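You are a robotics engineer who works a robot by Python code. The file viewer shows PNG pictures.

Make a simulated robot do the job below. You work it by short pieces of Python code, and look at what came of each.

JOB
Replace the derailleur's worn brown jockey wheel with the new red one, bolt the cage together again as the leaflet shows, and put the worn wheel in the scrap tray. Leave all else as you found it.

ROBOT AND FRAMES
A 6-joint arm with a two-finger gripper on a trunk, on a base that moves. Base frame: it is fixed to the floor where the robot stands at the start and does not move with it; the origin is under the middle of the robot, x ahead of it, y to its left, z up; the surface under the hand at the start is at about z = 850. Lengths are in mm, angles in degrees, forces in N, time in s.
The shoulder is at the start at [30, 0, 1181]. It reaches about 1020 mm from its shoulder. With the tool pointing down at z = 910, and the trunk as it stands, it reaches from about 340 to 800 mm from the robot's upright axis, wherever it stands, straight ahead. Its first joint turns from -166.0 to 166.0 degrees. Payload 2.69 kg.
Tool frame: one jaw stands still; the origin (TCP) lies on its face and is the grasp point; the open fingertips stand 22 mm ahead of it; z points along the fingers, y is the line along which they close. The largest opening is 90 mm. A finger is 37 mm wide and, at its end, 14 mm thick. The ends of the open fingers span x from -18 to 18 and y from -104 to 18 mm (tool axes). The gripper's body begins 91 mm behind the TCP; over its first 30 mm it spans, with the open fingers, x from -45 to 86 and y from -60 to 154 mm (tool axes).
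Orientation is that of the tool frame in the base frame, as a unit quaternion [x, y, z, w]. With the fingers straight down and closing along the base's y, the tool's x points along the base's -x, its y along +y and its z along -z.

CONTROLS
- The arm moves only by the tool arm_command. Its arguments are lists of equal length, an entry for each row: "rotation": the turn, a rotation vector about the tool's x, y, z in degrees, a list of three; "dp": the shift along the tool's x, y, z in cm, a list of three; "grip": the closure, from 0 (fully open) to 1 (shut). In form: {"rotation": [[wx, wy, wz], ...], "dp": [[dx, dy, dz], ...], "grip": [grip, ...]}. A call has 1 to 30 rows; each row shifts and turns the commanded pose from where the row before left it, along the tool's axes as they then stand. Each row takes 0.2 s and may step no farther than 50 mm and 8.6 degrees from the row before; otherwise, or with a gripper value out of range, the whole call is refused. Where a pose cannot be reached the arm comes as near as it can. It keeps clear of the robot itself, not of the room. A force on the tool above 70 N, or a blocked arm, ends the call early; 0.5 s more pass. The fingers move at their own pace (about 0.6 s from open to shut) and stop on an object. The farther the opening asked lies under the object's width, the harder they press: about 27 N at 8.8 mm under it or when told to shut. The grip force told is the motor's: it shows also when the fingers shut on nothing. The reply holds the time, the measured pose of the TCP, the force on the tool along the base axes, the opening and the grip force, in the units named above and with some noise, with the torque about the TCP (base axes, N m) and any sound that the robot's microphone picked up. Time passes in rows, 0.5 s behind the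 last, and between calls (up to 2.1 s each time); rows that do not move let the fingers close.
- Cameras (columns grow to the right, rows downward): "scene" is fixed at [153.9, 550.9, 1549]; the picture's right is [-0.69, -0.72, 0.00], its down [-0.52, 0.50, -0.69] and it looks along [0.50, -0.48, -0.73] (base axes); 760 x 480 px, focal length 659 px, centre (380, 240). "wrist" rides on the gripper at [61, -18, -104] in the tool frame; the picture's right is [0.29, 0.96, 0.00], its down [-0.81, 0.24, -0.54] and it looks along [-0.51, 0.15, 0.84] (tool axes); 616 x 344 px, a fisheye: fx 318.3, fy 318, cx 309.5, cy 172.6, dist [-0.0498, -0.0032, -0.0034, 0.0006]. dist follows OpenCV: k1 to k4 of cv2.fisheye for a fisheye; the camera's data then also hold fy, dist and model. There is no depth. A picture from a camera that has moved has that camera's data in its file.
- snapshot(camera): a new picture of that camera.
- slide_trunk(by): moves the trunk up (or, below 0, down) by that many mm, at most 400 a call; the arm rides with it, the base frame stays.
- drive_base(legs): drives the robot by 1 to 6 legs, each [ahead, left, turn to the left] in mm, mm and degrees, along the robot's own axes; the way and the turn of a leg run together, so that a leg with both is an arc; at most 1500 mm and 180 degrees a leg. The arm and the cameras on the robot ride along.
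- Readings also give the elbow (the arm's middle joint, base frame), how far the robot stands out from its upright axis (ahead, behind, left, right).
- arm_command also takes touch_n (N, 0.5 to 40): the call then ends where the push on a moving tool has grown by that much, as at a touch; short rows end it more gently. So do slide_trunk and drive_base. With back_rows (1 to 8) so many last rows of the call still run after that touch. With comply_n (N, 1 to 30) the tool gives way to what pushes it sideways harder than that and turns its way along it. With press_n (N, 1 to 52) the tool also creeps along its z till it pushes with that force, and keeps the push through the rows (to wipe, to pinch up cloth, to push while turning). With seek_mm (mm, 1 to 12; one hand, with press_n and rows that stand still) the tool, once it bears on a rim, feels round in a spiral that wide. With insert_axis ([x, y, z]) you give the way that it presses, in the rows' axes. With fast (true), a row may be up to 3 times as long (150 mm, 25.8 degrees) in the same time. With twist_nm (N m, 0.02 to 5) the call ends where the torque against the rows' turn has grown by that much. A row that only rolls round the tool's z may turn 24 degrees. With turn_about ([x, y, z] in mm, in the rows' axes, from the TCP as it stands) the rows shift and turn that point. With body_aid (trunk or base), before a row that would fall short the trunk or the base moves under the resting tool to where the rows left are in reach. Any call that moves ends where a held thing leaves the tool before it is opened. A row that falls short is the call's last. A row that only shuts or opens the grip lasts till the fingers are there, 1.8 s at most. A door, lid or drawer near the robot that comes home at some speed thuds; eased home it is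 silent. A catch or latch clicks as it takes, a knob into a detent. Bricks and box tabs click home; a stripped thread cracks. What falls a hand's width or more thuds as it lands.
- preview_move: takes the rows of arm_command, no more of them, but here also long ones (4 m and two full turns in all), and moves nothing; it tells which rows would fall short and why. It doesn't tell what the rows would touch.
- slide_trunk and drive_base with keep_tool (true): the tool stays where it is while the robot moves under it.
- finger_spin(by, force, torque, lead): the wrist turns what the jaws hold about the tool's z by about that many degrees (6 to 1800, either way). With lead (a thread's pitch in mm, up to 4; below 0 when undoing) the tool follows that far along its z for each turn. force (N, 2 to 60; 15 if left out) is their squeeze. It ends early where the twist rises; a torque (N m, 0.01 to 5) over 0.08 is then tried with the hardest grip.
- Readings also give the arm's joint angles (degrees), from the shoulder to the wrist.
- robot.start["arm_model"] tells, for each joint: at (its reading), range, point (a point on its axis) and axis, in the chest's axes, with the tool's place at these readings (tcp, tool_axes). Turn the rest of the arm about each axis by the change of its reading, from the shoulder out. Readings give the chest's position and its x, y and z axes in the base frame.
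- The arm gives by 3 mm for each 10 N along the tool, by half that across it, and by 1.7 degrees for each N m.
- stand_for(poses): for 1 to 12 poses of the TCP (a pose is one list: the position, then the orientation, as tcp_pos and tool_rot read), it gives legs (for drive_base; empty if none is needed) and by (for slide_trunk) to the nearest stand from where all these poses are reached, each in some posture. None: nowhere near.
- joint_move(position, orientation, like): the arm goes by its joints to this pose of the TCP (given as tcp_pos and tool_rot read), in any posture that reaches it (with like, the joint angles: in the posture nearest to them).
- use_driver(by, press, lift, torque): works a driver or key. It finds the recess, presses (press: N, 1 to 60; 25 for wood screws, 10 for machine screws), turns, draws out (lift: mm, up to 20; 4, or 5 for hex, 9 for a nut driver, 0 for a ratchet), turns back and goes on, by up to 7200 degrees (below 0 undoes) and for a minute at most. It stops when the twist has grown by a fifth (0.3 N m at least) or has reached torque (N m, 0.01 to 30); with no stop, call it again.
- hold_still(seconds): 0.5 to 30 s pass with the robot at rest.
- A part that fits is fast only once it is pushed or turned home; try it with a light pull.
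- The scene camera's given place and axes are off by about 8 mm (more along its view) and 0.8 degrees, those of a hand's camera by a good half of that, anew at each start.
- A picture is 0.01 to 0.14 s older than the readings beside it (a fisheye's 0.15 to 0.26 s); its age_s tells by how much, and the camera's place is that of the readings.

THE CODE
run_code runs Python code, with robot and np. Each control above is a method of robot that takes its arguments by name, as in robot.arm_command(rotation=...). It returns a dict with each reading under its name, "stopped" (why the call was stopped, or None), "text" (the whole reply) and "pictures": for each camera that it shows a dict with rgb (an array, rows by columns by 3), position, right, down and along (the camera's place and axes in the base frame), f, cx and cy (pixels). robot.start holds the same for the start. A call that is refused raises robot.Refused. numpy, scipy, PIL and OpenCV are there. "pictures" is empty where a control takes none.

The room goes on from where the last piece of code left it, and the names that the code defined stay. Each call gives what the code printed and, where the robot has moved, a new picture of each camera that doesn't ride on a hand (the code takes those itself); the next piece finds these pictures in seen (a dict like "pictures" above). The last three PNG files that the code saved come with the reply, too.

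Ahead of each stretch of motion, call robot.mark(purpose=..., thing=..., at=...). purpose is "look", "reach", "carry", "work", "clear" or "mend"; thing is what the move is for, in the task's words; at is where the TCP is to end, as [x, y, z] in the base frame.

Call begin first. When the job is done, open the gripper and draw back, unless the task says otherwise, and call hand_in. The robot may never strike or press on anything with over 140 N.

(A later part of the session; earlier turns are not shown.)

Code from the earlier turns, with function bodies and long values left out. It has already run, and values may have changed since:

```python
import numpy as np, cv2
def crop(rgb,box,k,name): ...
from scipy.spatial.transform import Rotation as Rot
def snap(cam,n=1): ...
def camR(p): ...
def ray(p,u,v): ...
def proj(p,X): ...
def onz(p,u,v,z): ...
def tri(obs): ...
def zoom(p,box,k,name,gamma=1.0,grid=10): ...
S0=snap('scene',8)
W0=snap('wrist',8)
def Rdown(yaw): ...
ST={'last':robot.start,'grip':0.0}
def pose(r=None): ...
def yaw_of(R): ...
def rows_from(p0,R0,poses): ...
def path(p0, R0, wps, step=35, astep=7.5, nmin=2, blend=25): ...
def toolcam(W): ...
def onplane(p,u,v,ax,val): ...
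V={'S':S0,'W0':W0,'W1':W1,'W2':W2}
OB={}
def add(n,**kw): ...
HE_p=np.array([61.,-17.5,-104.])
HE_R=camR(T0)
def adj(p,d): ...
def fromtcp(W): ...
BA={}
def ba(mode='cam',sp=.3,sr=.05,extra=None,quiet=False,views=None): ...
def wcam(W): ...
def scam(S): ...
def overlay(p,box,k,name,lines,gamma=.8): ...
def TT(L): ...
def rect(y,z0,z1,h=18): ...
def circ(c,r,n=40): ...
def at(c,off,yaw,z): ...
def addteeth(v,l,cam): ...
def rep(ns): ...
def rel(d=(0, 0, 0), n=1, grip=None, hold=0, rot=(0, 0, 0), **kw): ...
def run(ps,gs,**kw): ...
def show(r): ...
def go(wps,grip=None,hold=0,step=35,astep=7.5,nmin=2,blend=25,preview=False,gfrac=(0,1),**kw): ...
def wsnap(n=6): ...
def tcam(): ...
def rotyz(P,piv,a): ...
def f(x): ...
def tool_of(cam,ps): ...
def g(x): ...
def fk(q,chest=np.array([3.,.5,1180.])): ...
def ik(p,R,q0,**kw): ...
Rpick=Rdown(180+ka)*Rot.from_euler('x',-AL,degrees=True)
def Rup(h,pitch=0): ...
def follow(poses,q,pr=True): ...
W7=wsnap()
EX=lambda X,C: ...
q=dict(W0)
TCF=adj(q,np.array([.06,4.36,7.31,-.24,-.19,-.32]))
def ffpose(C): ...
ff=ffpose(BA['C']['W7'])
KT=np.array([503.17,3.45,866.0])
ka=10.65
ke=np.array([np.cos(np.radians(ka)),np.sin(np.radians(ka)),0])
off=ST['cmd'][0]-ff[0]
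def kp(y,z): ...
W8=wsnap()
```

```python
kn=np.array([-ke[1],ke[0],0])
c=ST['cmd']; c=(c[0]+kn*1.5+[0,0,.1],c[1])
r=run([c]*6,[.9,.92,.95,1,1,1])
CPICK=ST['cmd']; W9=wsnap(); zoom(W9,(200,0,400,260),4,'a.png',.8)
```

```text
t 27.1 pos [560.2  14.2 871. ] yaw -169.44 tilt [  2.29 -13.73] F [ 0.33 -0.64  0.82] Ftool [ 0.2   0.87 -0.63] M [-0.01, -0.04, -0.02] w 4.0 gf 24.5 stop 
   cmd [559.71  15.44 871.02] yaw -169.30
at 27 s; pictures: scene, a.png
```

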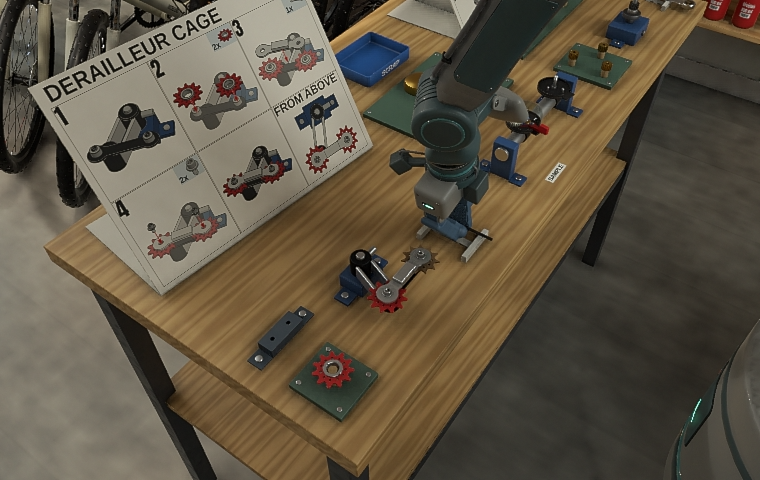

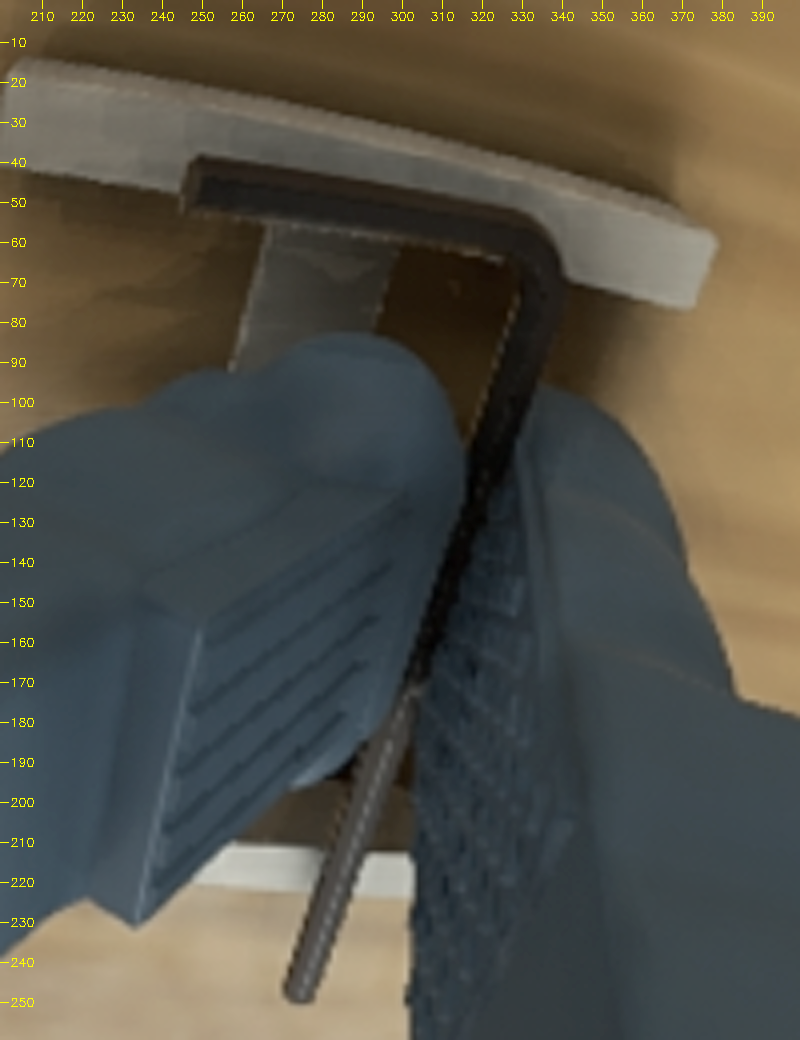

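```python
robot.mark(purpose='carry',thing='hex key, to stand in the holder for a grip from above',at=[580,336,915])
c=ST['cmd']
r=go([(c[0]+[0,0,95],c[1])],step=30,hold=1)
W10=wsnap(); zoom(W10,(200,0,400,260),4,'a.png',.8)
h=-45; Ru=Rup(h); H2=np.array([586.4,330.5,866.5])
pA=H2+[0,0,70]-Ru.apply([-58,.8,7])
qa=np.array(r['joint angles']); qb,e=ik(pA,Ru,[-53,80,0,69,-83,95,-31]); print(qa,qb,e)
HP=np.array([[x,y,z] for x in(-45,86) for y in(-60,40) for z in(-91,-130)]+[[x,y,z] for x in(-35,35) for y in(100,154) for z in(-91,-160)]+[[x,y,22] for x in(-18,18) for y in(-20,18)]+[[-58,0,7],[34,-30,-8]])
for t in np.linspace(0,1,11):
    p,R,pts=fk(qa+(qb-qa)*t); Q=p+R.apply(HP); print('%.1f'%t,p,'z',R.apply([0,0,1]),'low',Q[Q[:,2].argmin()],'xmax',Q[Q[:,0].argmax()],'wrist',pts[2])
```

```text
t 28.6 pos [561.2  14.3 966.9] yaw -169.44 tilt [  2.28 -13.62] F [ 0.1  0.2 -0.3] Ftool [ 0.14 -0.25  0.25] M [0.0, -0.01, -0.03] w 4.0 gf 24.6 stop 
   cmd [559.71  15.44 966.02] yaw -169.30
[  -7.7   36.7    0.   108.1  -23.7   36.9 -163.6] [-52.68  69.58   0.    76.99 -83.57  94.22 -33.2 ] 2.0864785588338198e-12
0.0 [557.98  14.05 968.18] z [ 0.04 -0.24 -0.97] low [573.08  31.2  941.99] xmax [ 645.63   13.29 1066.13] wrist [ 547.47   70.63 1199.12]
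0.1 [559.05  33.33 958.39] z [ 0.01 -0.34 -0.94] low [575.13  46.38 930.48] xmax [ 647.6    35.78 1055.49] wrist [ 556.    114.39 1182.14]
0.2 [562.64  52.11 951.9 ] z [ 0.01 -0.45 -0.89] low [544.45  59.55 923.24] xmax [ 648.45   59.73 1051.17] wrist [ 559.84  159.62 1164.22]
0.3 [568.74  72.13 948.73] z [ 0.04 -0.56 -0.83] low [553.19  76.98 918.03] xmax [655.04 169.61 996.98] wrist [ 558.79  205.76 1145.42]
0.4 [576.78  95.01 948.75] z [ 0.1  -0.66 -0.74] low [565.17  96.77 916.04] xmax [662.86 193.49 995.32] wrist [ 552.73  252.23 1125.8 ]
0.5 [585.65 122.13 951.7 ] z [ 0.19 -0.74 -0.65] low [579.37 120.64 917.55] xmax [ 667.89  222.55 1001.01] wrist [ 541.62  298.42 1105.42]
0.6 [593.81 154.47 957.24] z [ 0.29 -0.8  -0.53] low [547.08 152.29 922.25] xmax [ 667.53  258.02 1013.09] wrist [ 525.47  343.72 1084.35]
0.7 [599.44 192.47 964.87] z [ 0.4  -0.82 -0.41] low [561.67 187.75 920.55] xmax [ 658.8   299.91 1029.75] wrist [ 504.39  387.54 1062.65]
0.8 [600.57 236.   974.05] z [ 0.51 -0.81 -0.28] low [574.94 229.06 922.01] xmax [ 638.96  346.74 1048.48] wrist [ 478.57  429.28 1040.39]
0.9 [595.32 284.29 984.15] z [ 0.62 -0.77 -0.14] low [584.38 276.86 927.24] xmax [628.47 280.56 993.9 ] wrist [ 448.25  468.39 1017.64]
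1.0 [582.02 336.02 994.5 ] z [ 0.71 -0.71  0.  ] low [586.97 331.07 936.5 ] xmax [611.71 334.6  976.5 ] wrist [413.76 504.34 994.48]
at 29 s; pictures: scene, a.png
```

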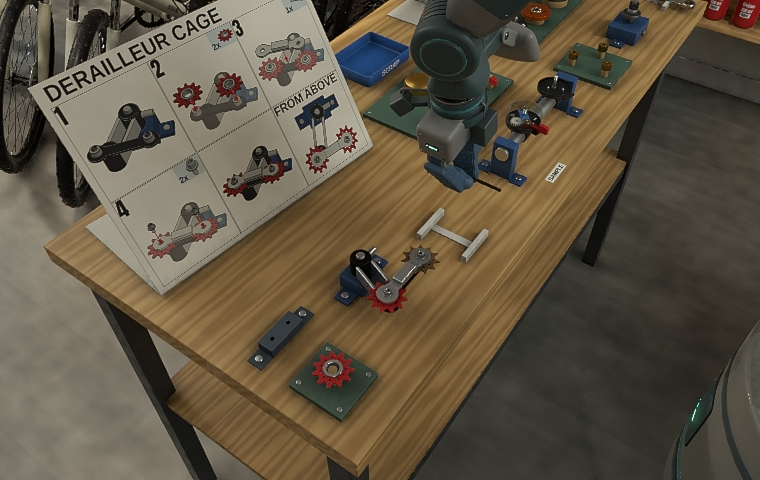

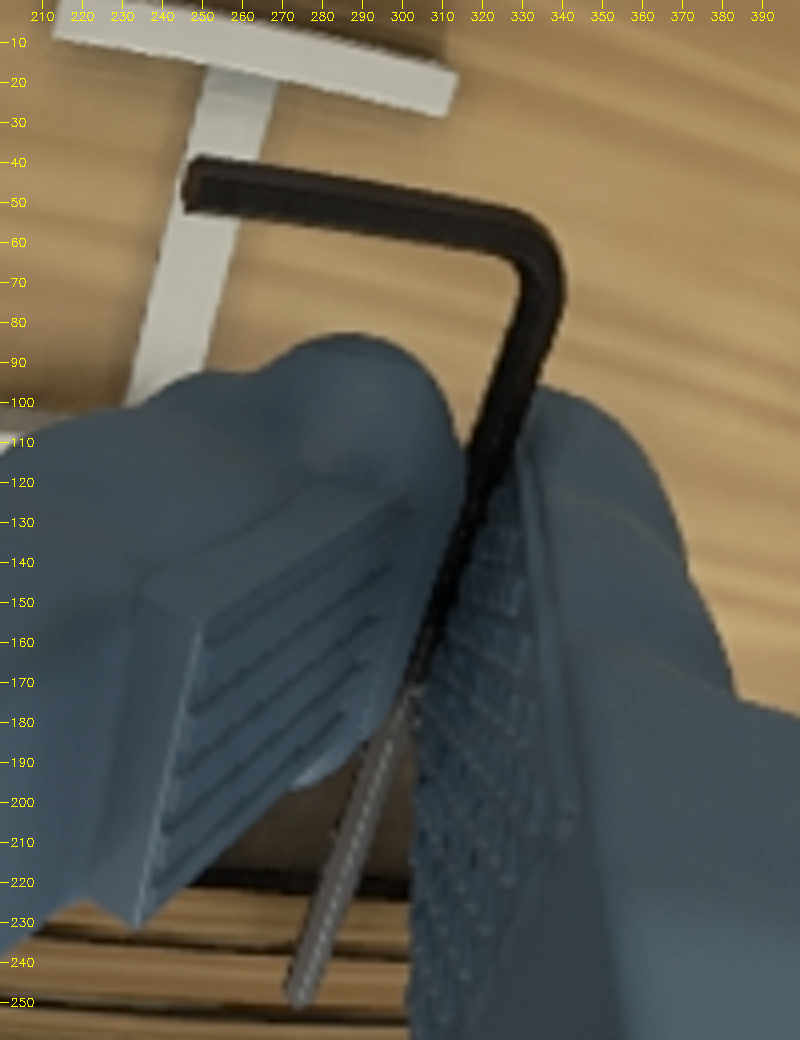

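```python
c=ST['cmd']; p0,R0,_=fk(qa)
wps=[]
for t in np.linspace(0,1,9)[1:]:
    p,R,_=fk(qa+(qb-qa)*t); wps.append((p+(c[0]-p0)*(1-t)+[0,0,45*np.sin(np.pi*t)**.7-15*t],R))
wps[-1]=(pA-[0,0,15],Ru); wps.append((pA-[0,0,55],Ru))
PATH_UP=[c]+wps
print(go(wps,preview=True,astep=7.8,step=40))
r=go(wps,astep=7.8,step=40,hold=2)
W11=wsnap(); S11=snap('scene',8); print(r['joint angles'],toolcam(W11)['position'])
zoom(W11,(0,0,616,344),2,'a.png',.9,grid=50); zoom(S11,(230,250,340,380),8,'b.png',.8)
```

```text
every row is in reach
t 32.7 pos [583.7 335.9 939.9] yaw 135.03 tilt [ 40.53 -40.49] F [ 0.03 -0.33 -0.44] Ftool [-0.44  0.21  0.26] M [-0.05, -0.02, -0.03] w 4.0 gf 23.9 stop 
   cmd [582.02 336.02 939.5 ] yaw 135.00
[-52.7, 75.7, 0.0, 72.9, -83.3, 93.9, -31.1] [  60.86  -18.38 -104.64]
at 33 s; pictures: scene, a.png, b.png
```

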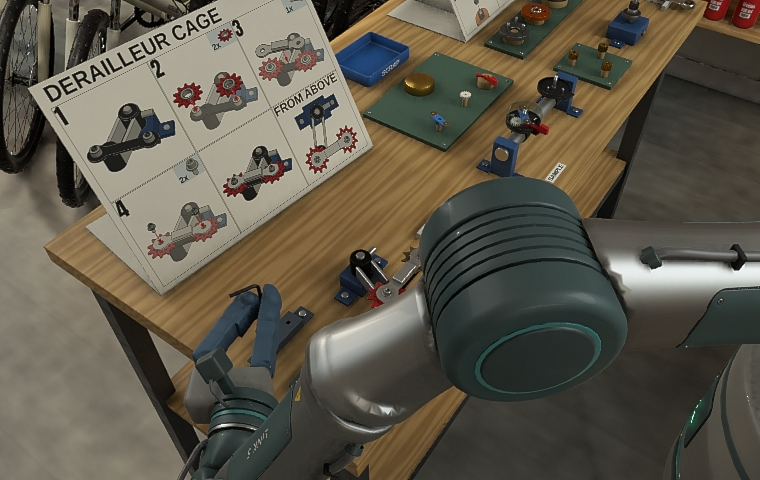

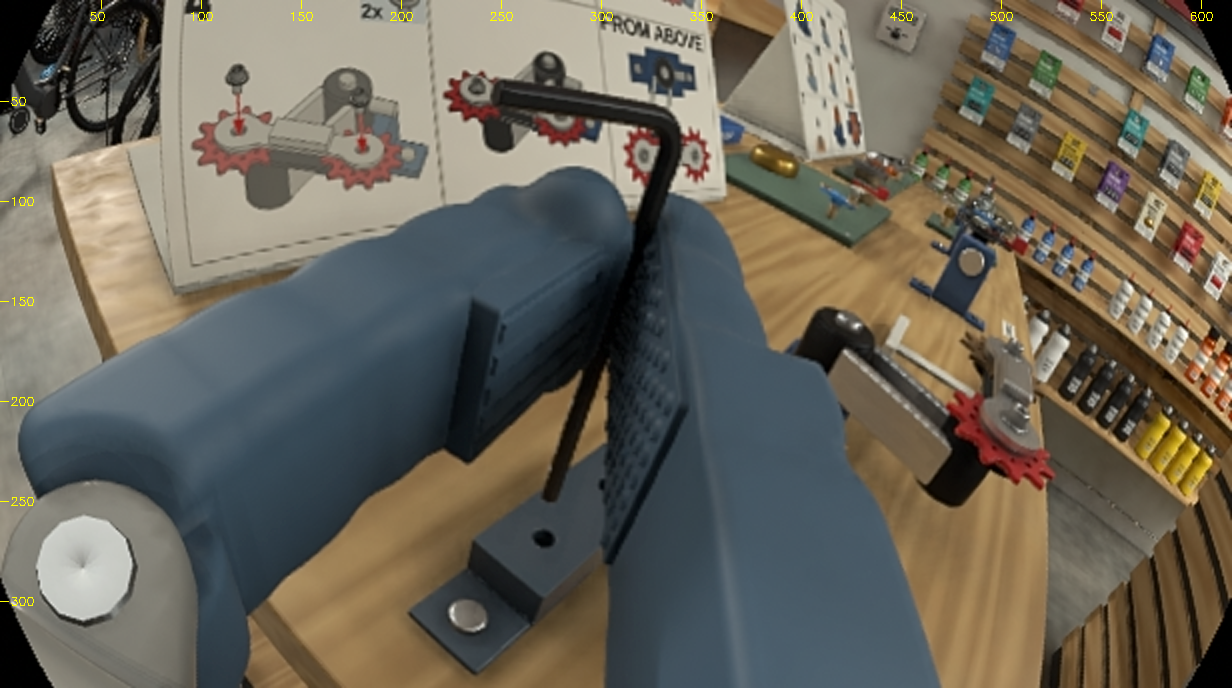

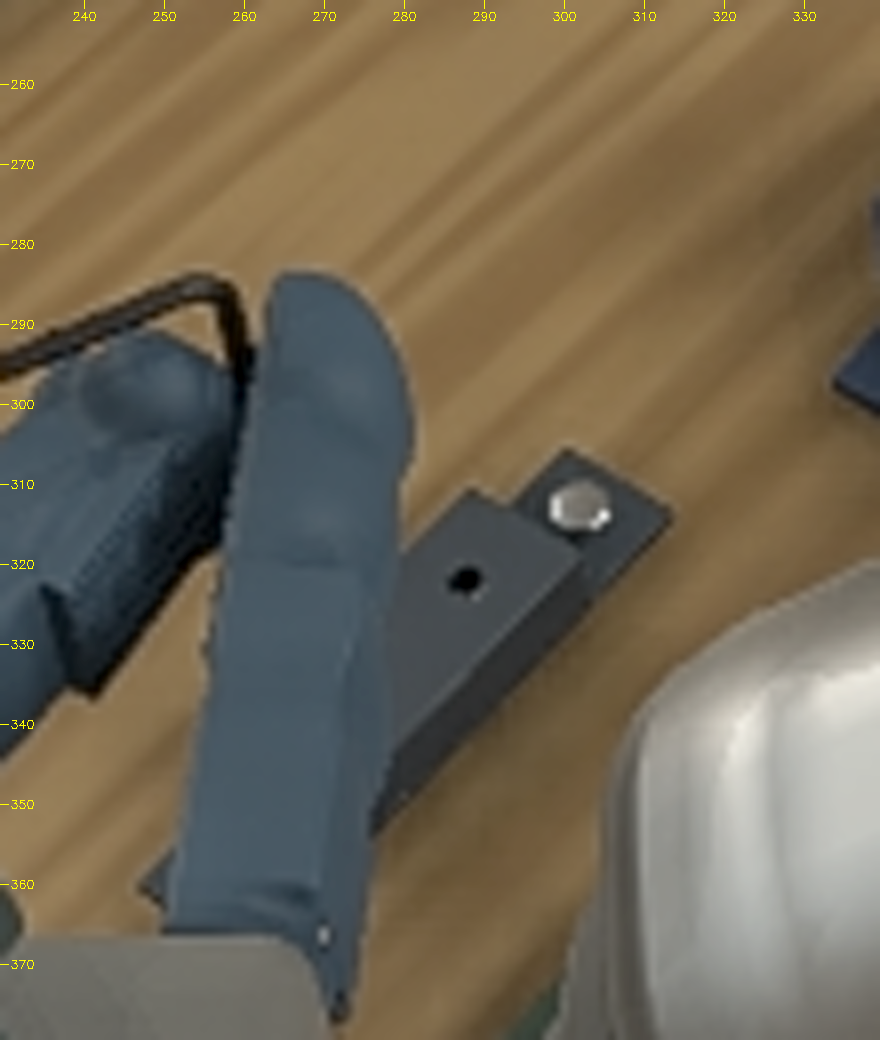

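```python
zoom(W11,(195,215,315,344),9,'a.png',.7); zoom(W11,(390,140,540,265),8,'b.png',.8)
zoom(S0,(240,300,320,375),13,'c.png',.6)
```

```text
at 33 s; pictures: a.png, b.png, c.png
```

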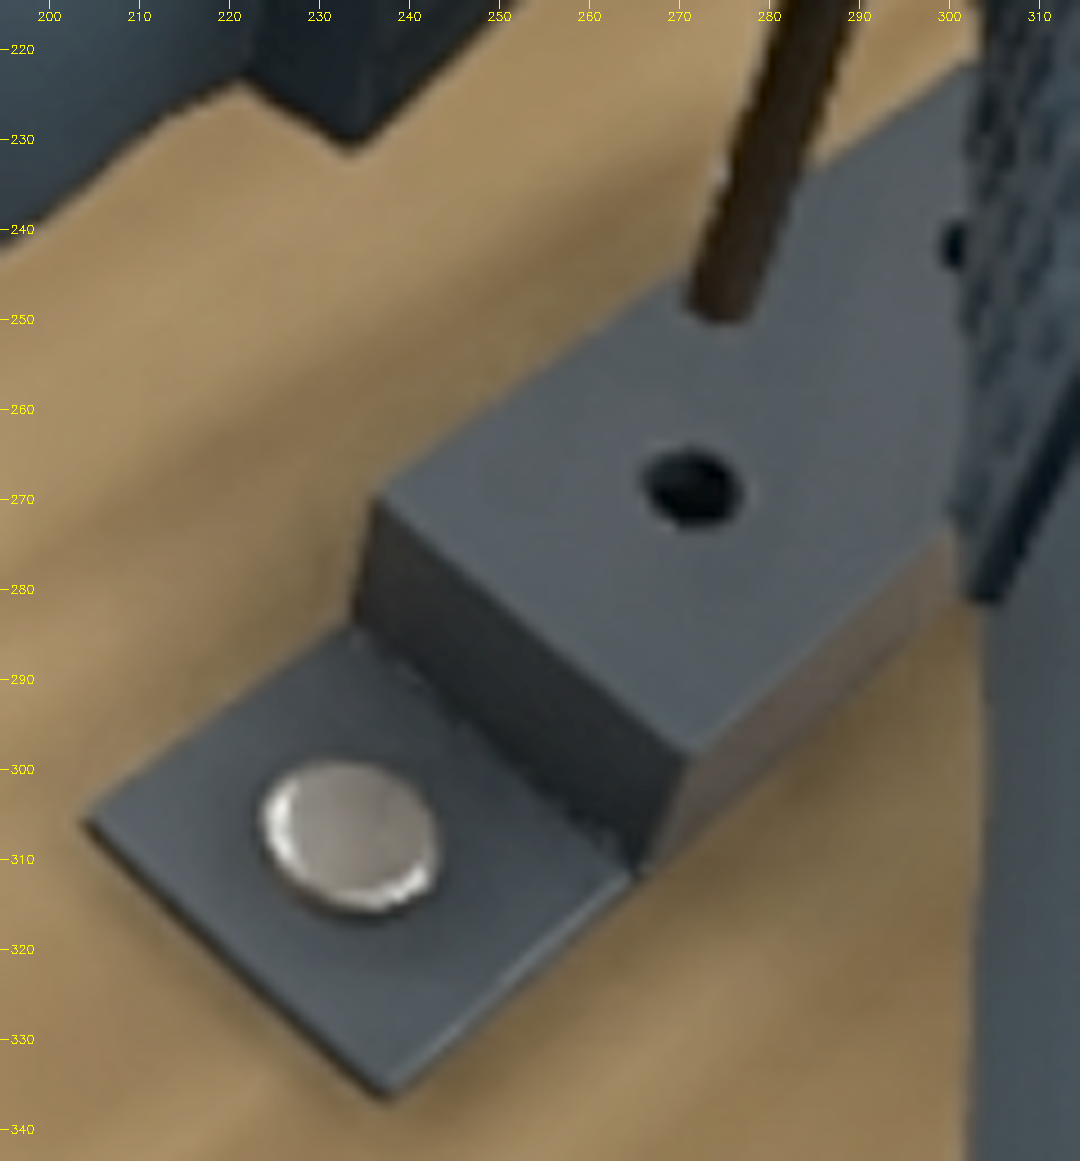

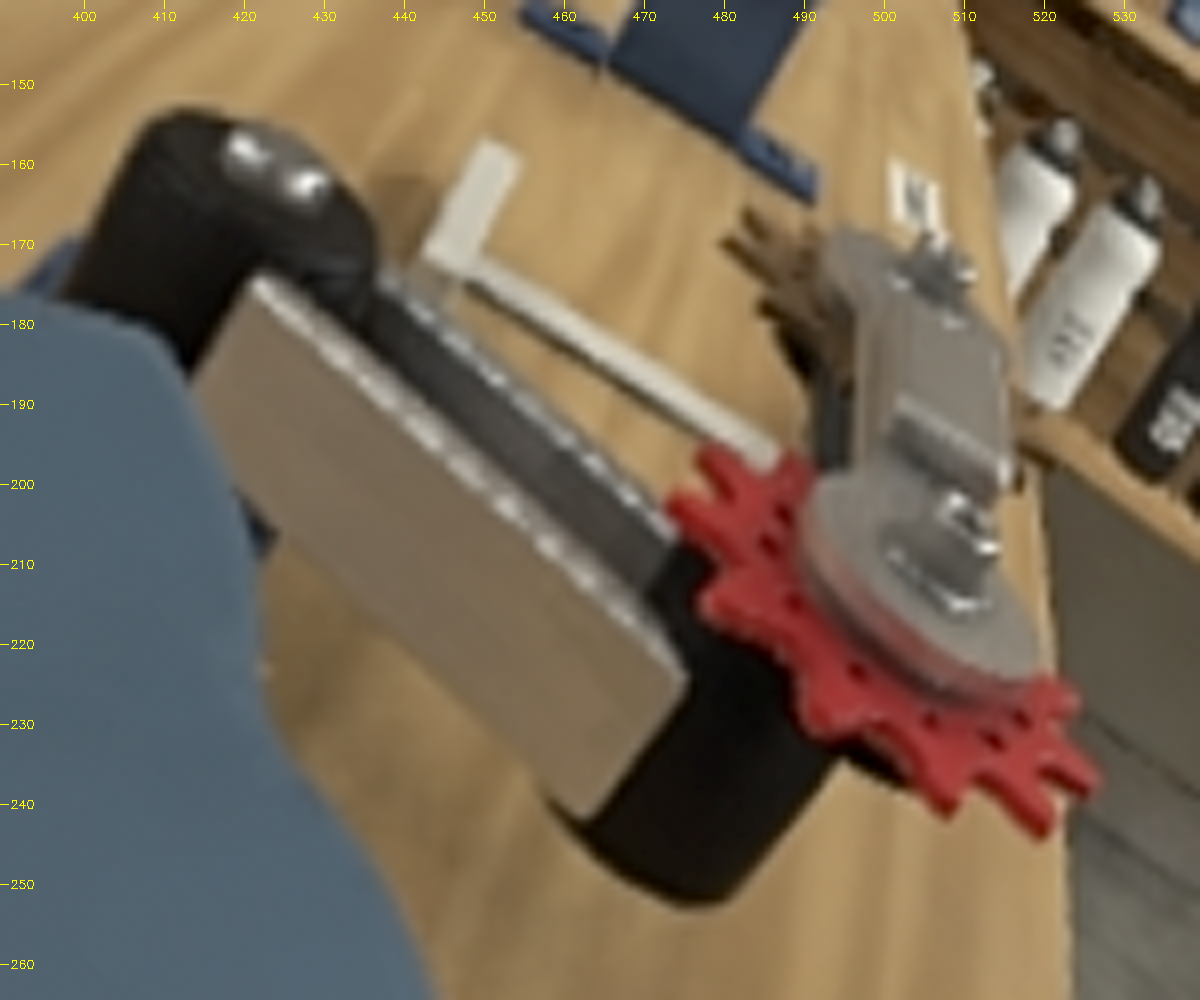

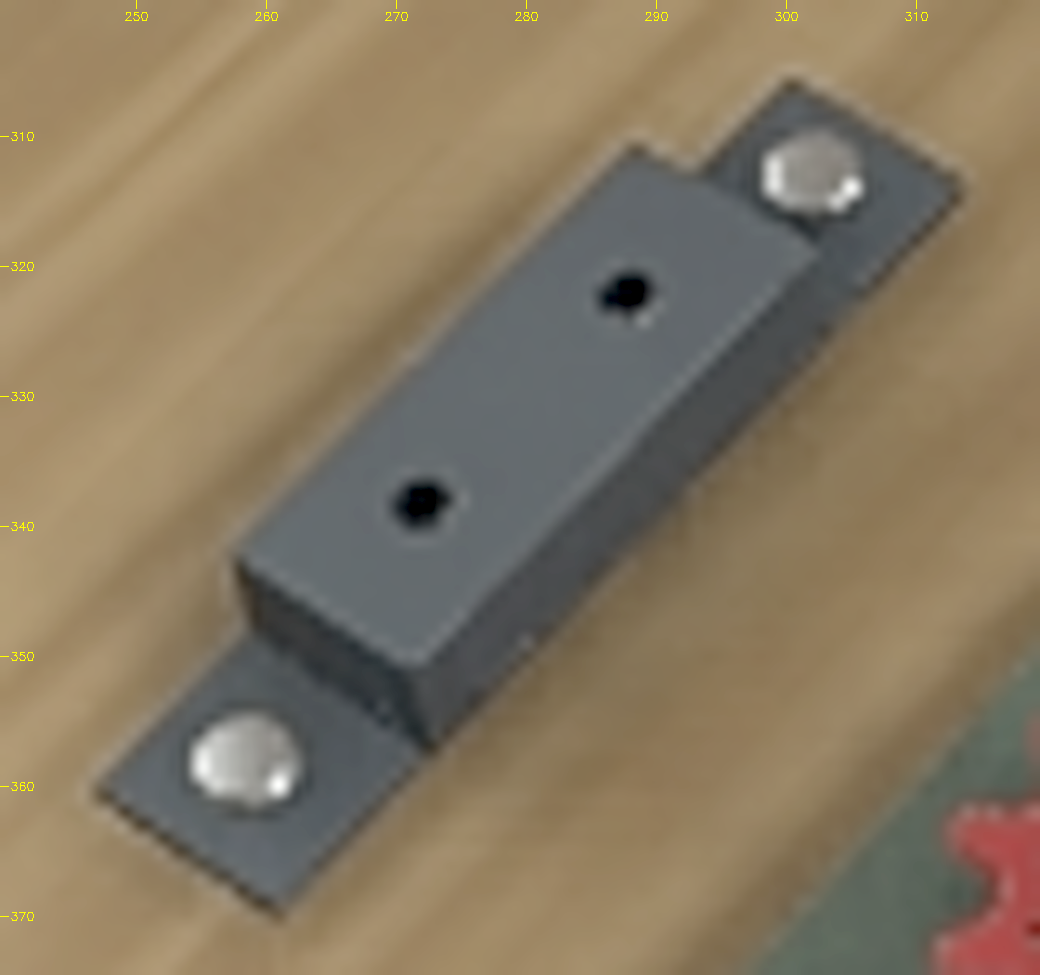

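```python
V['W11']=W11
add('hole2',W11=(271.3,268.9),S=(271.9,338.2),W3=(288.9,291)); add('hbolt2',W11=(233.6,307.2),S=(258.4,357.9))
add('hb1',S=(257.5,342.8),W11=(235.8,270)); add('hb2',S=(270.8,350.8),W11=(270.5,298.8))
add('hf1',S=(246.8,360),W11=(203.7,305.2)); add('hf2',S=(260.7,369.3),W11=(238,335.8))
add('boltRed',W11=(511,204.3)); add('pivot',W11=(424.3,159.8)); add('fr1',W11=(442.3,170.8)); add('fr4',W11=(450.3,156.7))
for m in ('tcp','cam'):
    P=ba(m,quiet=True,sp=.7,sr=.3,extra=EX); rep(['boltBrown','boltRed','hole2','hb1','hb2','hf1','pivot','fr1','newwheel']); print(BA['x'][12:12+6*8].reshape(-1,6)[-1])
    ff=ffpose(BA['C']['W11']); print(ff[0],ff[1].apply([1,0,0]),ST['cmd'][0])
    hl=ff[1].inv().apply(P['hole2']-ff[0]); print('hole in finger frame',hl)
    for x in (-57.3,-58.3,-59.3): print('tip',onplane(TCF,274.3,248.2,0,x))
print([onplane(TCF,*uv,1,1.0) for uv in [(274.3,248.2),(284,218),(327,95),(334.5,70)]])
```

```text
tcp cost 53.8 scene [-2.07 -0.58 -7.03 -0.82 -0.23  0.25] wrist [-1.04  4.57  6.32 -0.11 -0.29 -0.4 ] +- [0.65 0.83 0.99 0.17 0.17 0.21] in tool [-7.24  1.11  2.88]
boltBrown [521.69 133.92 925.09] {'S': (0.3, 0.2), 'W0': (0.8, 0.8), 'W1': (-0.0, 0.1), 'W2': (0.1, -0.0), 'W3': (0.1, 0.2), 'W4': (0.1, -0.2), 'W5': (-0.3, -0.2)}
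boltRed [507.76 206.38 925.41] {'S': (0.5, -0.0), 'W0': (0.9, 0.5), 'W2': (-0.0, -0.3), 'W11': (-0.0, 0.1)}
hole2 [586.15 331.07 866.44] {'S': (0.0, -0.0), 'W0': (0.0, -0.1), 'W3': (-0.1, 0.1), 'W11': (0.0, 0.0)}
hb1 [595.22 347.2  864.69] {'S': (-0.2, -0.6), 'W11': (0.0, 0.2)}
hb2 [571.72 343.78 866.73] {'S': (0.0, 0.3), 'W11': (0.0, -0.1)}
hf1 [591.01 368.78 852.05] {'S': (-0.0, 0.1), 'W11': (0.0, -0.0)}
pivot [586.77 179.81 903.72] {'S': (-0.3, 0.3), 'W0': (-0.0, -0.0), 'W1': (0.2, -0.3), 'W11': (-0.0, -0.4)}
fr1 [589.    68.94 863.52] {'S': (-0.3, -0.0), 'W1': (0.1, 0.0), 'W3': (0.1, -0.0), 'W7': (0.0, 0.0), 'W0': (-0.3, 0.1), 'W11': (0.2, 0.1)}
newwheel [493.82 310.23 881.27] {'S': (-0.1, -0.0), 'W0': (-0.3, 0.1), 'W2': (0.2, 0.1)}
[-0.11 -0.05 -0.22  0.11  0.11  0.01]
[584.09 337.52 940.44] [0.   0.01 1.  ] [582.02 336.02 939.5 ]
hole in finger frame [-74.02   2.63   5.9 ]
tip [-57.3    0.57   5.32]
tip [-58.3    0.71   6.27]
tip [-59.3    0.85   7.22]
cam cost 55.1 scene [-1.21 -0.96 -8.62 -0.85 -0.25  0.3 ] wrist [-0.84  4.58  6.43 -0.12 -0.15 -0.34] +- [0.65 0.83 0.99 0.17 0.17 0.21] in tool [-7.25  1.31  2.97]
boltBrown [521.48 133.37 924.52] {'S': (0.3, 0.2), 'W0': (0.8, 0.7), 'W1': (-0.1, 0.1), 'W2': (0.1, -0.1), 'W3': (0.1, 0.2), 'W4': (0.1, -0.1), 'W5': (-0.2, -0.2)}
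boltRed [507.53 206.03 924.97] {'S': (0.4, -0.0), 'W0': (1.0, 0.5), 'W2': (-0.0, -0.3), 'W11': (-0.1, 0.1)}
hole2 [586.34 331.01 865.68] {'S': (-0.0, 0.0), 'W0': (0.1, 0.0), 'W3': (-0.1, 0.0), 'W11': (0.0, 0.0)}
hb1 [595.67 347.02 863.59] {'S': (-0.2, -0.6), 'W11': (0.0, 0.2)}
hb2 [571.97 343.67 865.74] {'S': (0.0, 0.4), 'W11': (0.0, -0.1)}
hf1 [591.55 368.68 850.68] {'S': (-0.0, 0.1), 'W11': (0.0, -0.1)}
pivot [586.78 179.31 903.21] {'S': (-0.3, 0.2), 'W0': (-0.0, 0.1), 'W1': (0.3, -0.4), 'W11': (-0.1, -0.4)}
fr1 [588.9   67.99 862.88] {'S': (-0.1, -0.2), 'W1': (0.2, 0.0), 'W3': (0.1, -0.0), 'W7': (-0.1, -0.1), 'W0': (-0.5, 0.1), 'W11': (0.2, 0.1)}
newwheel [493.66 310.1  880.62] {'S': (-0.1, -0.0), 'W0': (-0.3, 0.1), 'W2': (0.1, 0.1)}
[ 0.24 -0.07  0.1   0.09  0.2  -0.06]
[584.04 337.87 940.24] [0.   0.01 1.  ] [582.02 336.02 939.5 ]
hole in finger frame [-74.59   2.73   6.36]
tip [-57.3    0.57   5.32]
tip [-58.3    0.71   6.27]
tip [-59.3    0.85   7.22]
[array([-60.32,   1.  ,   8.19]), array([-40.75,   1.  ,   9.67]), array([20.62,  1.  ,  7.84]), array([29.7 ,  1.  , 10.69])]
at 33 s; pictures: none, as the robot has not moved
```

```python
def tl(d,rot=(0,0,0),base=None):
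    p,R=base or ST['cmd']; return (p+R.apply(np.array(d,float)),R*Rot.from_rotvec(np.radians(rot)))
r=go([tl([-13.5,1.95,-.1])],step=8,hold=2)
W12=wsnap(); zoom(W12,(245,215,305,285),14,'a.png',.6)
```

```text
t 34.0 pos [581.5 334.4 927.2] yaw 135.03 tilt [ 40.53 -40.49] F [ 0.13 -0.3  -0.31] Ftool [-0.31  0.12  0.3 ] M [0.0, 0.0, -0.01] w 4.0 gf 24.3 stop 
   cmd [580.57 334.71 926.  ] yaw 135.00
at 34 s; pictures: scene, a.png
```

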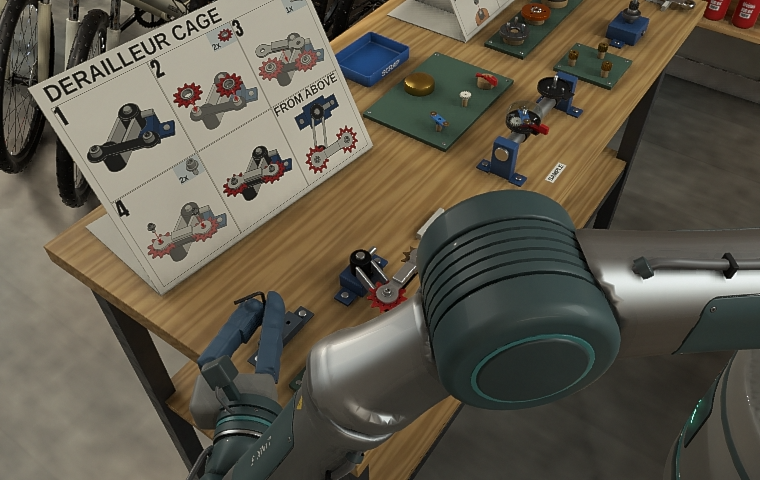

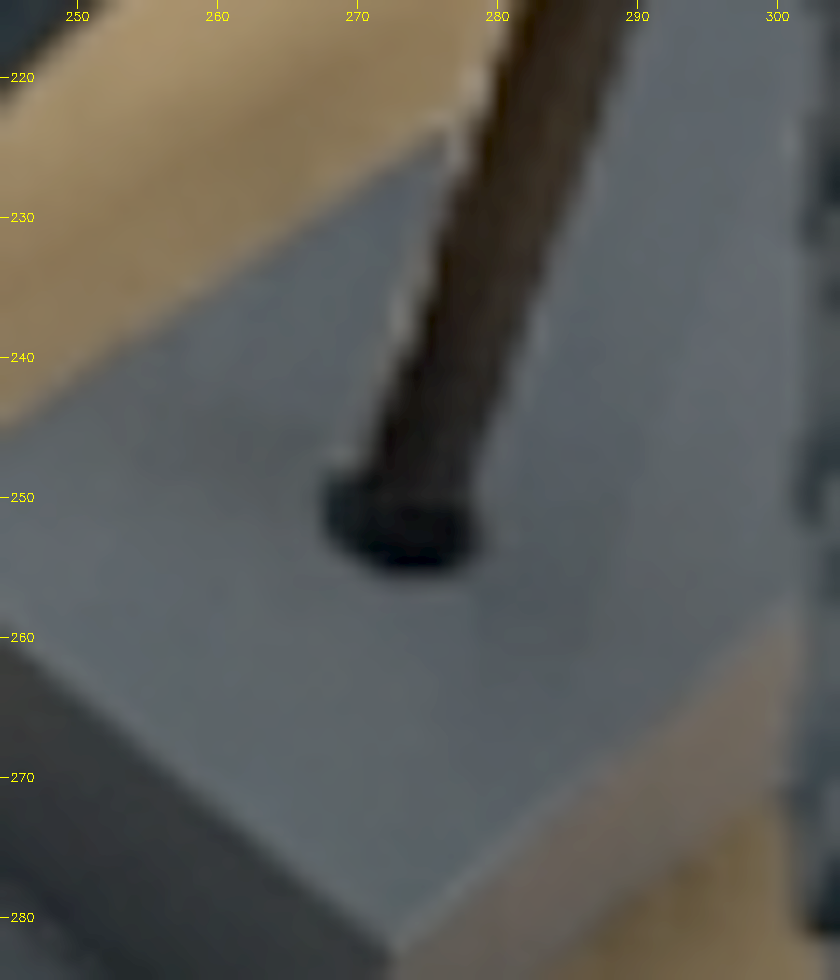

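```python
print(onplane(TCF,273.2,251.2,0,-61.3))
c=ST['cmd']
r=go([tl([-19,0,-.1])],step=1.5,touch_n=2.5)
print('sank',c[0][2]-ST['cmd'][0][2])
W13=wsnap(); zoom(W13,(225,30,365,285),4,'a.png',.6)
```

```text
[-61.3    0.77   6.92]
t 37.4 pos [583.  334.8 911.4] yaw 135.10 tilt [ 40.59 -40.44] F [ 0.  -0.2 -0.1] Ftool [-0.1   0.14  0.14] M [-0.02, 0.02, -0.02] w 4.0 gf 24.5 stop stopped in row 14: the force on the tool changed by as much as was ask
   cmd [580.51 334.76 911.43] yaw 135.00
sank 14.565415019762781
at 37 s; pictures: scene, a.png
```

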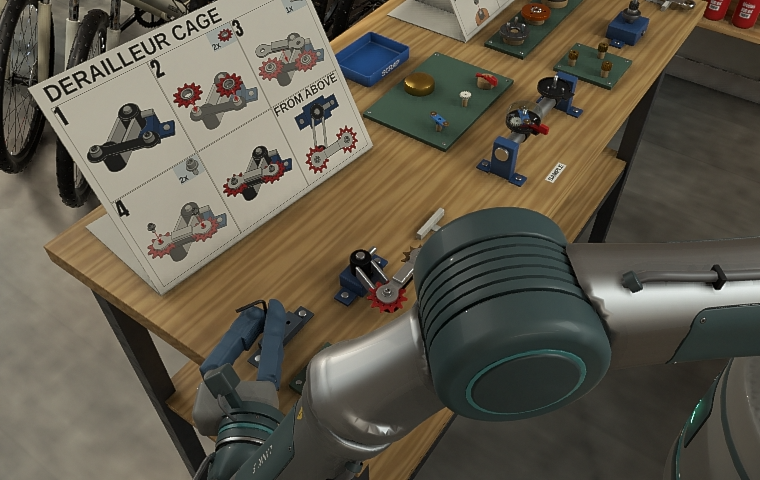

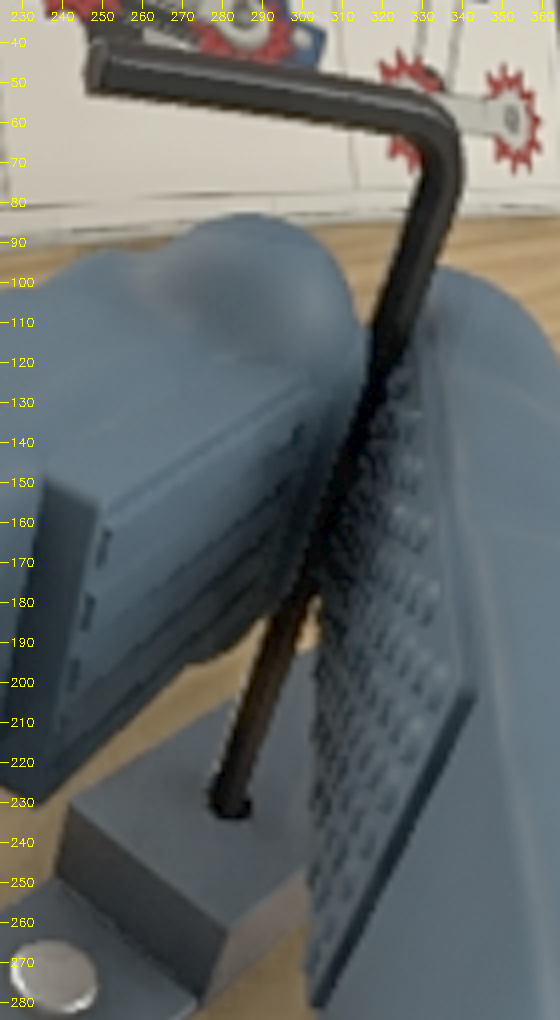

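```python
robot.mark(purpose='clear',thing='hex key',at=[555,360,925])
CUP=ST['cmd']
c=ST['cmd']
ps=[c,c,c,tl([0,.5,0]),tl([0,1.5,0]),tl([0,2,-3]),tl([1,2,-12]),tl([3,2,-25]),tl([6,2,-36]),tl([8,2,-40])]
r=run(ps,[.95,.91,.87,.82,.77,.73,.73,.73,.73,.73])
W14=wsnap(); S14=snap('scene',8)
zoom(W14,(180,30,400,285),4,'a.png',.7); zoom(S14,(210,270,320,380),9,'b.png',.7)
```

```text
t 40.2 pos [552.4 363.  919.4] yaw 135.10 tilt [ 40.59 -40.44] F [-0.1  0.1 -0.2] Ftool [-0.2  -0.   -0.14] M [-0.01, 0.01, 0.0] w 24.2 gf 0.1 stop 
   cmd [550.81 361.63 919.43] yaw 135.00
at 40 s; pictures: scene, a.png, b.png
```

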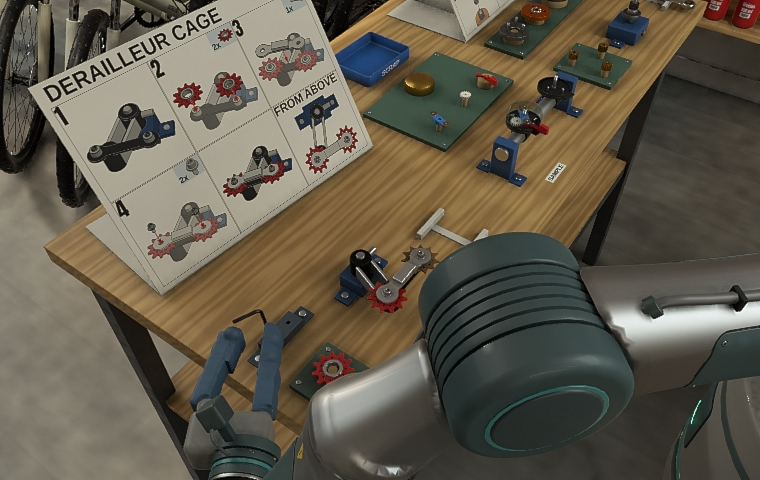

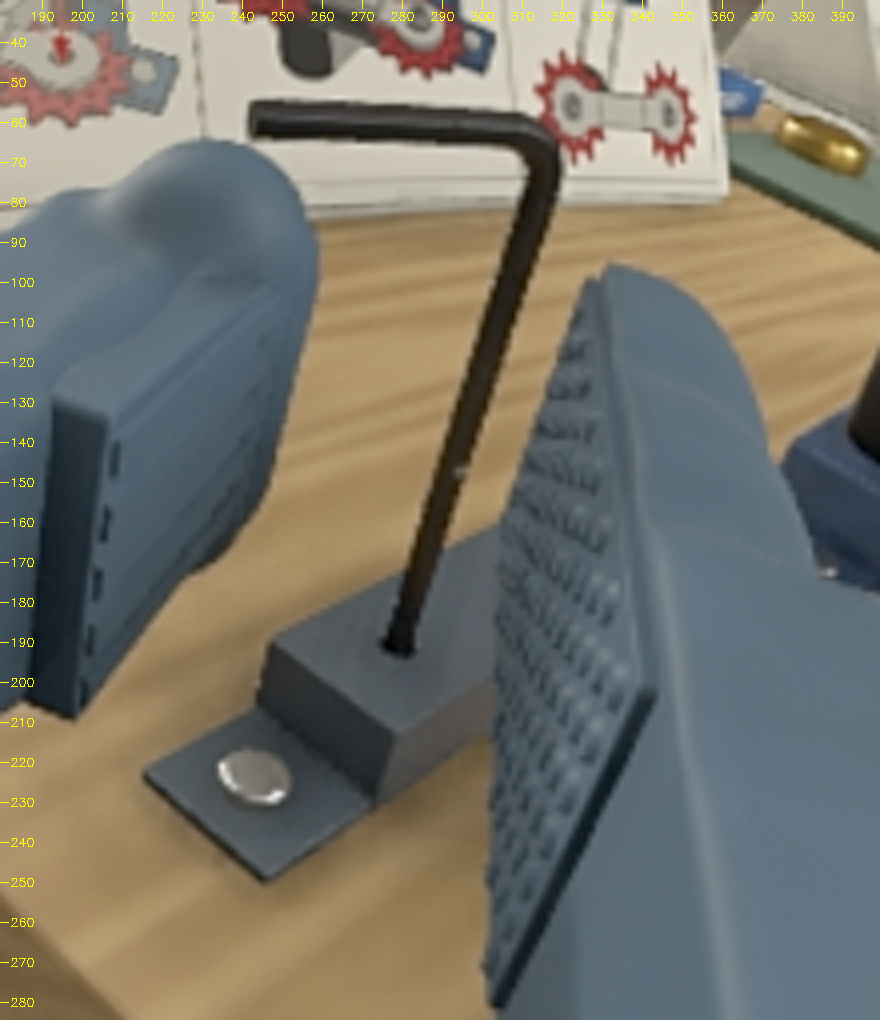

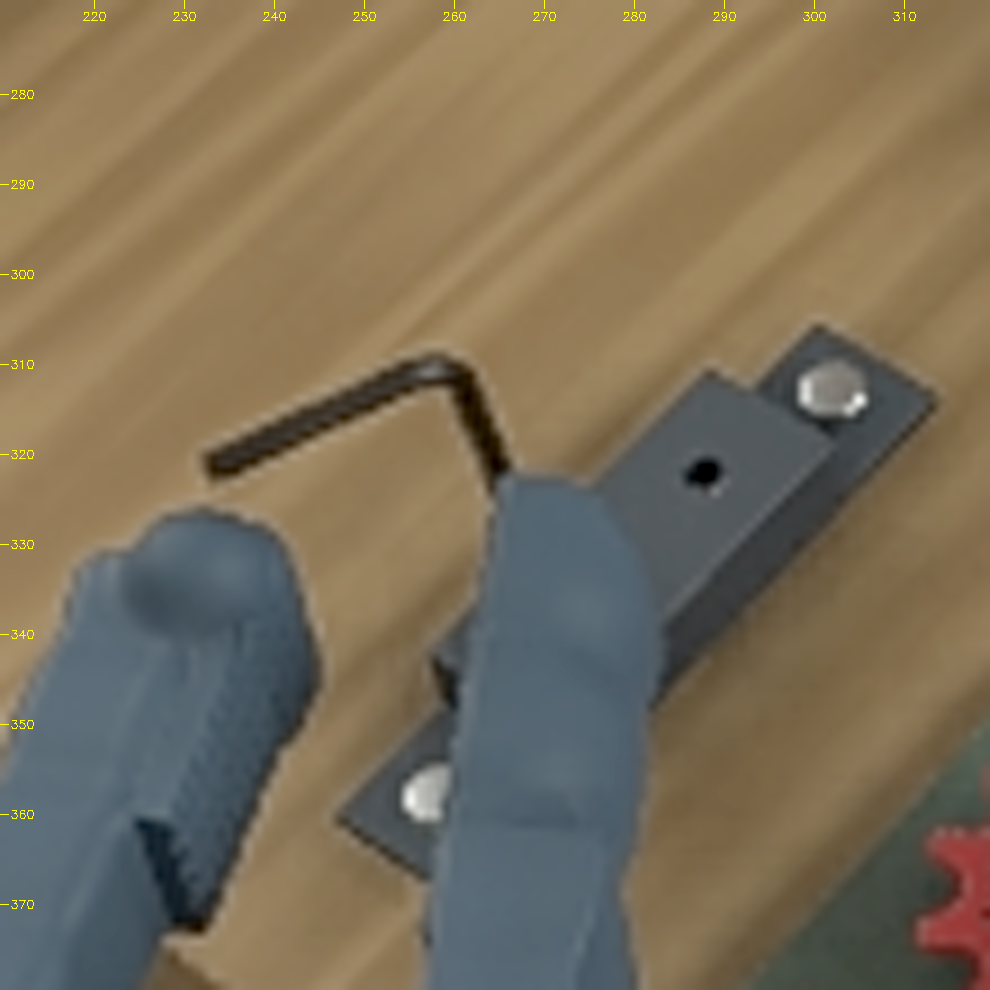

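```python
V['W14']=W14
add('hole2',W14=(279,190.9)); add('hb1',W14=(247.5,190)); add('hb2',W14=(278.7,213.3)); add('hf1',W14=(215.3,223)); add('hf2',W14=(246,249.3)); add('hbolt2',W14=(243,223.3))
add('k1short',S=(232.7,321.7),W14=(242,59.3)); add('k1bend',S=(259.3,309),W14=(317,62.7))
P=ba('cam',quiet=True,sp=.7,sr=.3,extra=EX); rep(['hole2','k1short','k1bend'])
d=P['k1short']-P['k1bend']; print(d,np.linalg.norm(d),np.degrees(np.arctan2(d[1],d[0])),P['k1bend']-P['hole2'])
print(onz(BA['C']['W14'],279.7,189,P['hole2'][2]+1.5))
```

```text
cam cost 59.2 scene [-2.39 -1.25 -9.56 -0.87 -0.19  0.33] wrist [-0.89  4.78  6.33 -0.15 -0.17 -0.29] +- [0.64 0.81 0.96 0.17 0.17 0.19] in tool [-7.37  1.3   2.78]
hole2 [586.51 331.42 865.94] {'S': (0.0, -0.0), 'W0': (0.1, 0.0), 'W3': (-0.1, 0.0), 'W11': (0.0, 0.0), 'W14': (0.0, 0.0)}
k1short [587.79 374.83 942.29] {'S': (-0.3, -0.0), 'W14': (0.1, 0.1)}
k1bend [578.85 343.03 945.19] {'S': (-0.1, -0.0), 'W14': (0.0, 0.0)}
[ 8.94 31.8  -2.9 ] 33.154554365979955 74.3031669819093 [-7.66 11.61 79.25]
[586.43 331.44 867.44]
at 40 s; pictures: none, as the robot has not moved
```

```python
def keyframe(bend,short,mouth):
    z=mouth-bend; z/=np.linalg.norm(z); x=-(short-bend); x-=z*(x@z); x/=np.linalg.norm(x)
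    return Rot.from_matrix(np.c_[x,np.cross(z,x),z])
mouth=P['hole2']+[-.4,.7,0]
Rk=keyframe(P['k1bend'],P['k1short'],mouth); print(Rk.as_matrix(),yaw_of(Rk))
pk=P['k1bend']-Rk.apply([5,-3,36])
qa=np.array(ST['last']['joint angles']); c=tl([0,0,-25]); qa,_=ik(*c,qa)
qb,e=ik(pk+[0,0,25],Rk,[-33,45,0,90,-10,50,-35]); print(qa,qb,e)
wps=[c]
for t in np.linspace(0,1,7)[1:]:
    p,R,_=fk(qa+(qb-qa)*t); p=p+np.array([-12,12,45])*np.sin(np.pi*t); wps.append((p,R))
wps[-1]=(pk+[0,0,25],Rk); wps.append((pk,Rk))
FP=np.array([[x,y,z] for x in(-21,0,21) for y in(-44,-33,-22,3,18) for z in(-40,-20,0,20)])
KP=np.r_[np.linspace(mouth,P['k1bend'],20),np.linspace(P['k1bend'],P['k1short'],10)]
for p,R in path(*ST['cmd'],wps,40,7.8):
    Q=p+R.apply(FP); print(p,'%.0f'%np.linalg.norm(Q[:,None]-KP[None],axis=2).min(),'%.0f'%(p+R.apply(HP[:16]))[:,2].min())
```

```text
[[-0.27 -0.96  0.09]
 [-0.96  0.26 -0.14]
 [ 0.11 -0.12 -0.99]] 74.92742979583441
[-58.51  79.81   0.    67.57 -78.55  97.23 -31.89] [-36.38  46.98   0.    79.15 -11.48  54.87 -31.45] 2.396517141474768e-13
[540.94 371.49 919.45] 11 874
[534.19 373.06 925.05] 15 885
[536.2  361.19 935.72] 10 905
[537.12 351.06 945.7 ] 2 925
[536.37 343.89 954.3 ] 6 944
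[535.67 338.21 962.02] 7 962
[535.08 335.88 967.77] 2 976
[534.93 334.21 973.2 ] 4 991
[536.74 335.51 976.99] 9 1002
[538.89 337.05 980.85] 13 1015
[544.31 340.39 984.78] 17 1026
[550.18 343.97 988.73] 22 1038
[559.14 347.75 994.76] 29 1051
[ 568.93  351.5  1001.34] 37 1065
[574.07 353.47 993.76] 30 1061
[574.08 353.48 979.81] 17 1047
at 40 s; pictures: none, as the robot has not moved
```

```python
c=tl([0,0,-32]); qa,_=ik(*c,qa); wps=[c]
for t in np.linspace(0,1,7)[1:]:
    p,R,_=fk(qa+(qb-qa)*t); p=p+np.array([-8,14,50])*np.sin(np.pi*t**.7); wps.append((p,R))
wps[-1]=(pk+[0,0,25],Rk); wps.append((pk,Rk))
cl=[np.linalg.norm((p+R.apply(FP))[:,None]-KP[None],axis=2).min() for p,R in path(*ST['cmd'],wps,40,7.8)]; print(np.round(cl))
print(go(wps,preview=True,step=40,astep=7.8))
if min(cl[1:])>=12:
    robot.mark(purpose='reach',thing='hex key, from above',at=(P['k1bend']).round(0).tolist())
    PATH_RE=[ST['cmd']]+wps
    r=go(wps,step=40,astep=7.8,hold=2,grip=.8)
    W15=wsnap(); S15=snap('scene',8); print(r['joint angles'])
    zoom(W15,(200,20,400,260),4,'a.png',.7); zoom(S15,(200,250,320,380),8,'b.png',.7)
```

```text
[12. 25. 13. 11.  6.  4.  4.  6.  8.  9. 13. 17. 27. 36. 30. 17.]
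every row is in reach
at 40 s; pictures: scene
```

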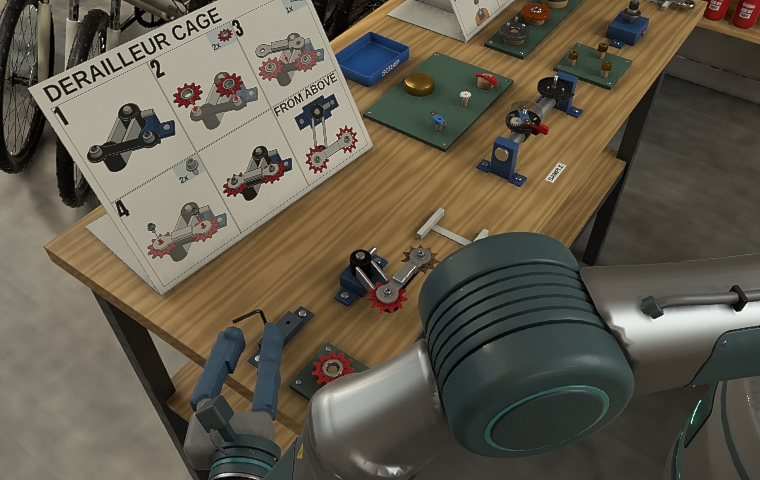

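```python
c=tl([0,0,-30]); qa,_=ik(*c,qa); wps=[c]
PP=[(518,383,952),(515,378,985),(524,370,1008),(540,363,1018),(558,357,1015)]
for t,p in zip(np.linspace(0,1,7)[1:-1],PP):
    _,R,_=fk(qa+(qb-qa)*t); wps.append((np.array(p,float),R))
wps.append((pk+[0,0,20],Rk)); wps.append((pk,Rk))
cl=[np.linalg.norm((p+R.apply(FP))[:,None]-KP[None],axis=2).min() for p,R in path(*ST['cmd'],wps,40,7.8)]; print(np.round(cl))
t=go(wps,preview=True,step=40,astep=7.8); print(t)
if min(cl[1:])>=12 and t.startswith('every'):
    robot.mark(purpose='reach',thing='hex key, from above',at=(P['k1bend']).round(0).tolist())
    PATH_RE=[ST['cmd']]+wps
    r=go(wps,step=40,astep=7.8,hold=2,grip=.8)
    W15=wsnap(); S15=snap('scene',8); print(r['joint angles'])
    zoom(W15,(200,20,400,260),4,'a.png',.7); zoom(S15,(200,250,320,380),8,'b.png',.7)
```

```text
[12. 27. 28. 30. 33. 37. 40. 45. 48. 51. 51. 49. 46. 40. 29. 17.]
every row is in reach
t 44.0 pos [575.  354.7 979.6] yaw 74.66 tilt [ 5.01 -7.94] F [ 0.61  0.29 -0.2 ] Ftool [-0.47 -0.48  0.21] M [0.04, -0.01, 0.05] w 18.0 gf 0.1 stop 
   cmd [574.08 353.48 979.81] yaw 74.93
[-36.5, 48.4, 0.0, 80.2, -12.0, 52.4, -30.4]
at 44 s; pictures: scene, a.png, b.png
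```

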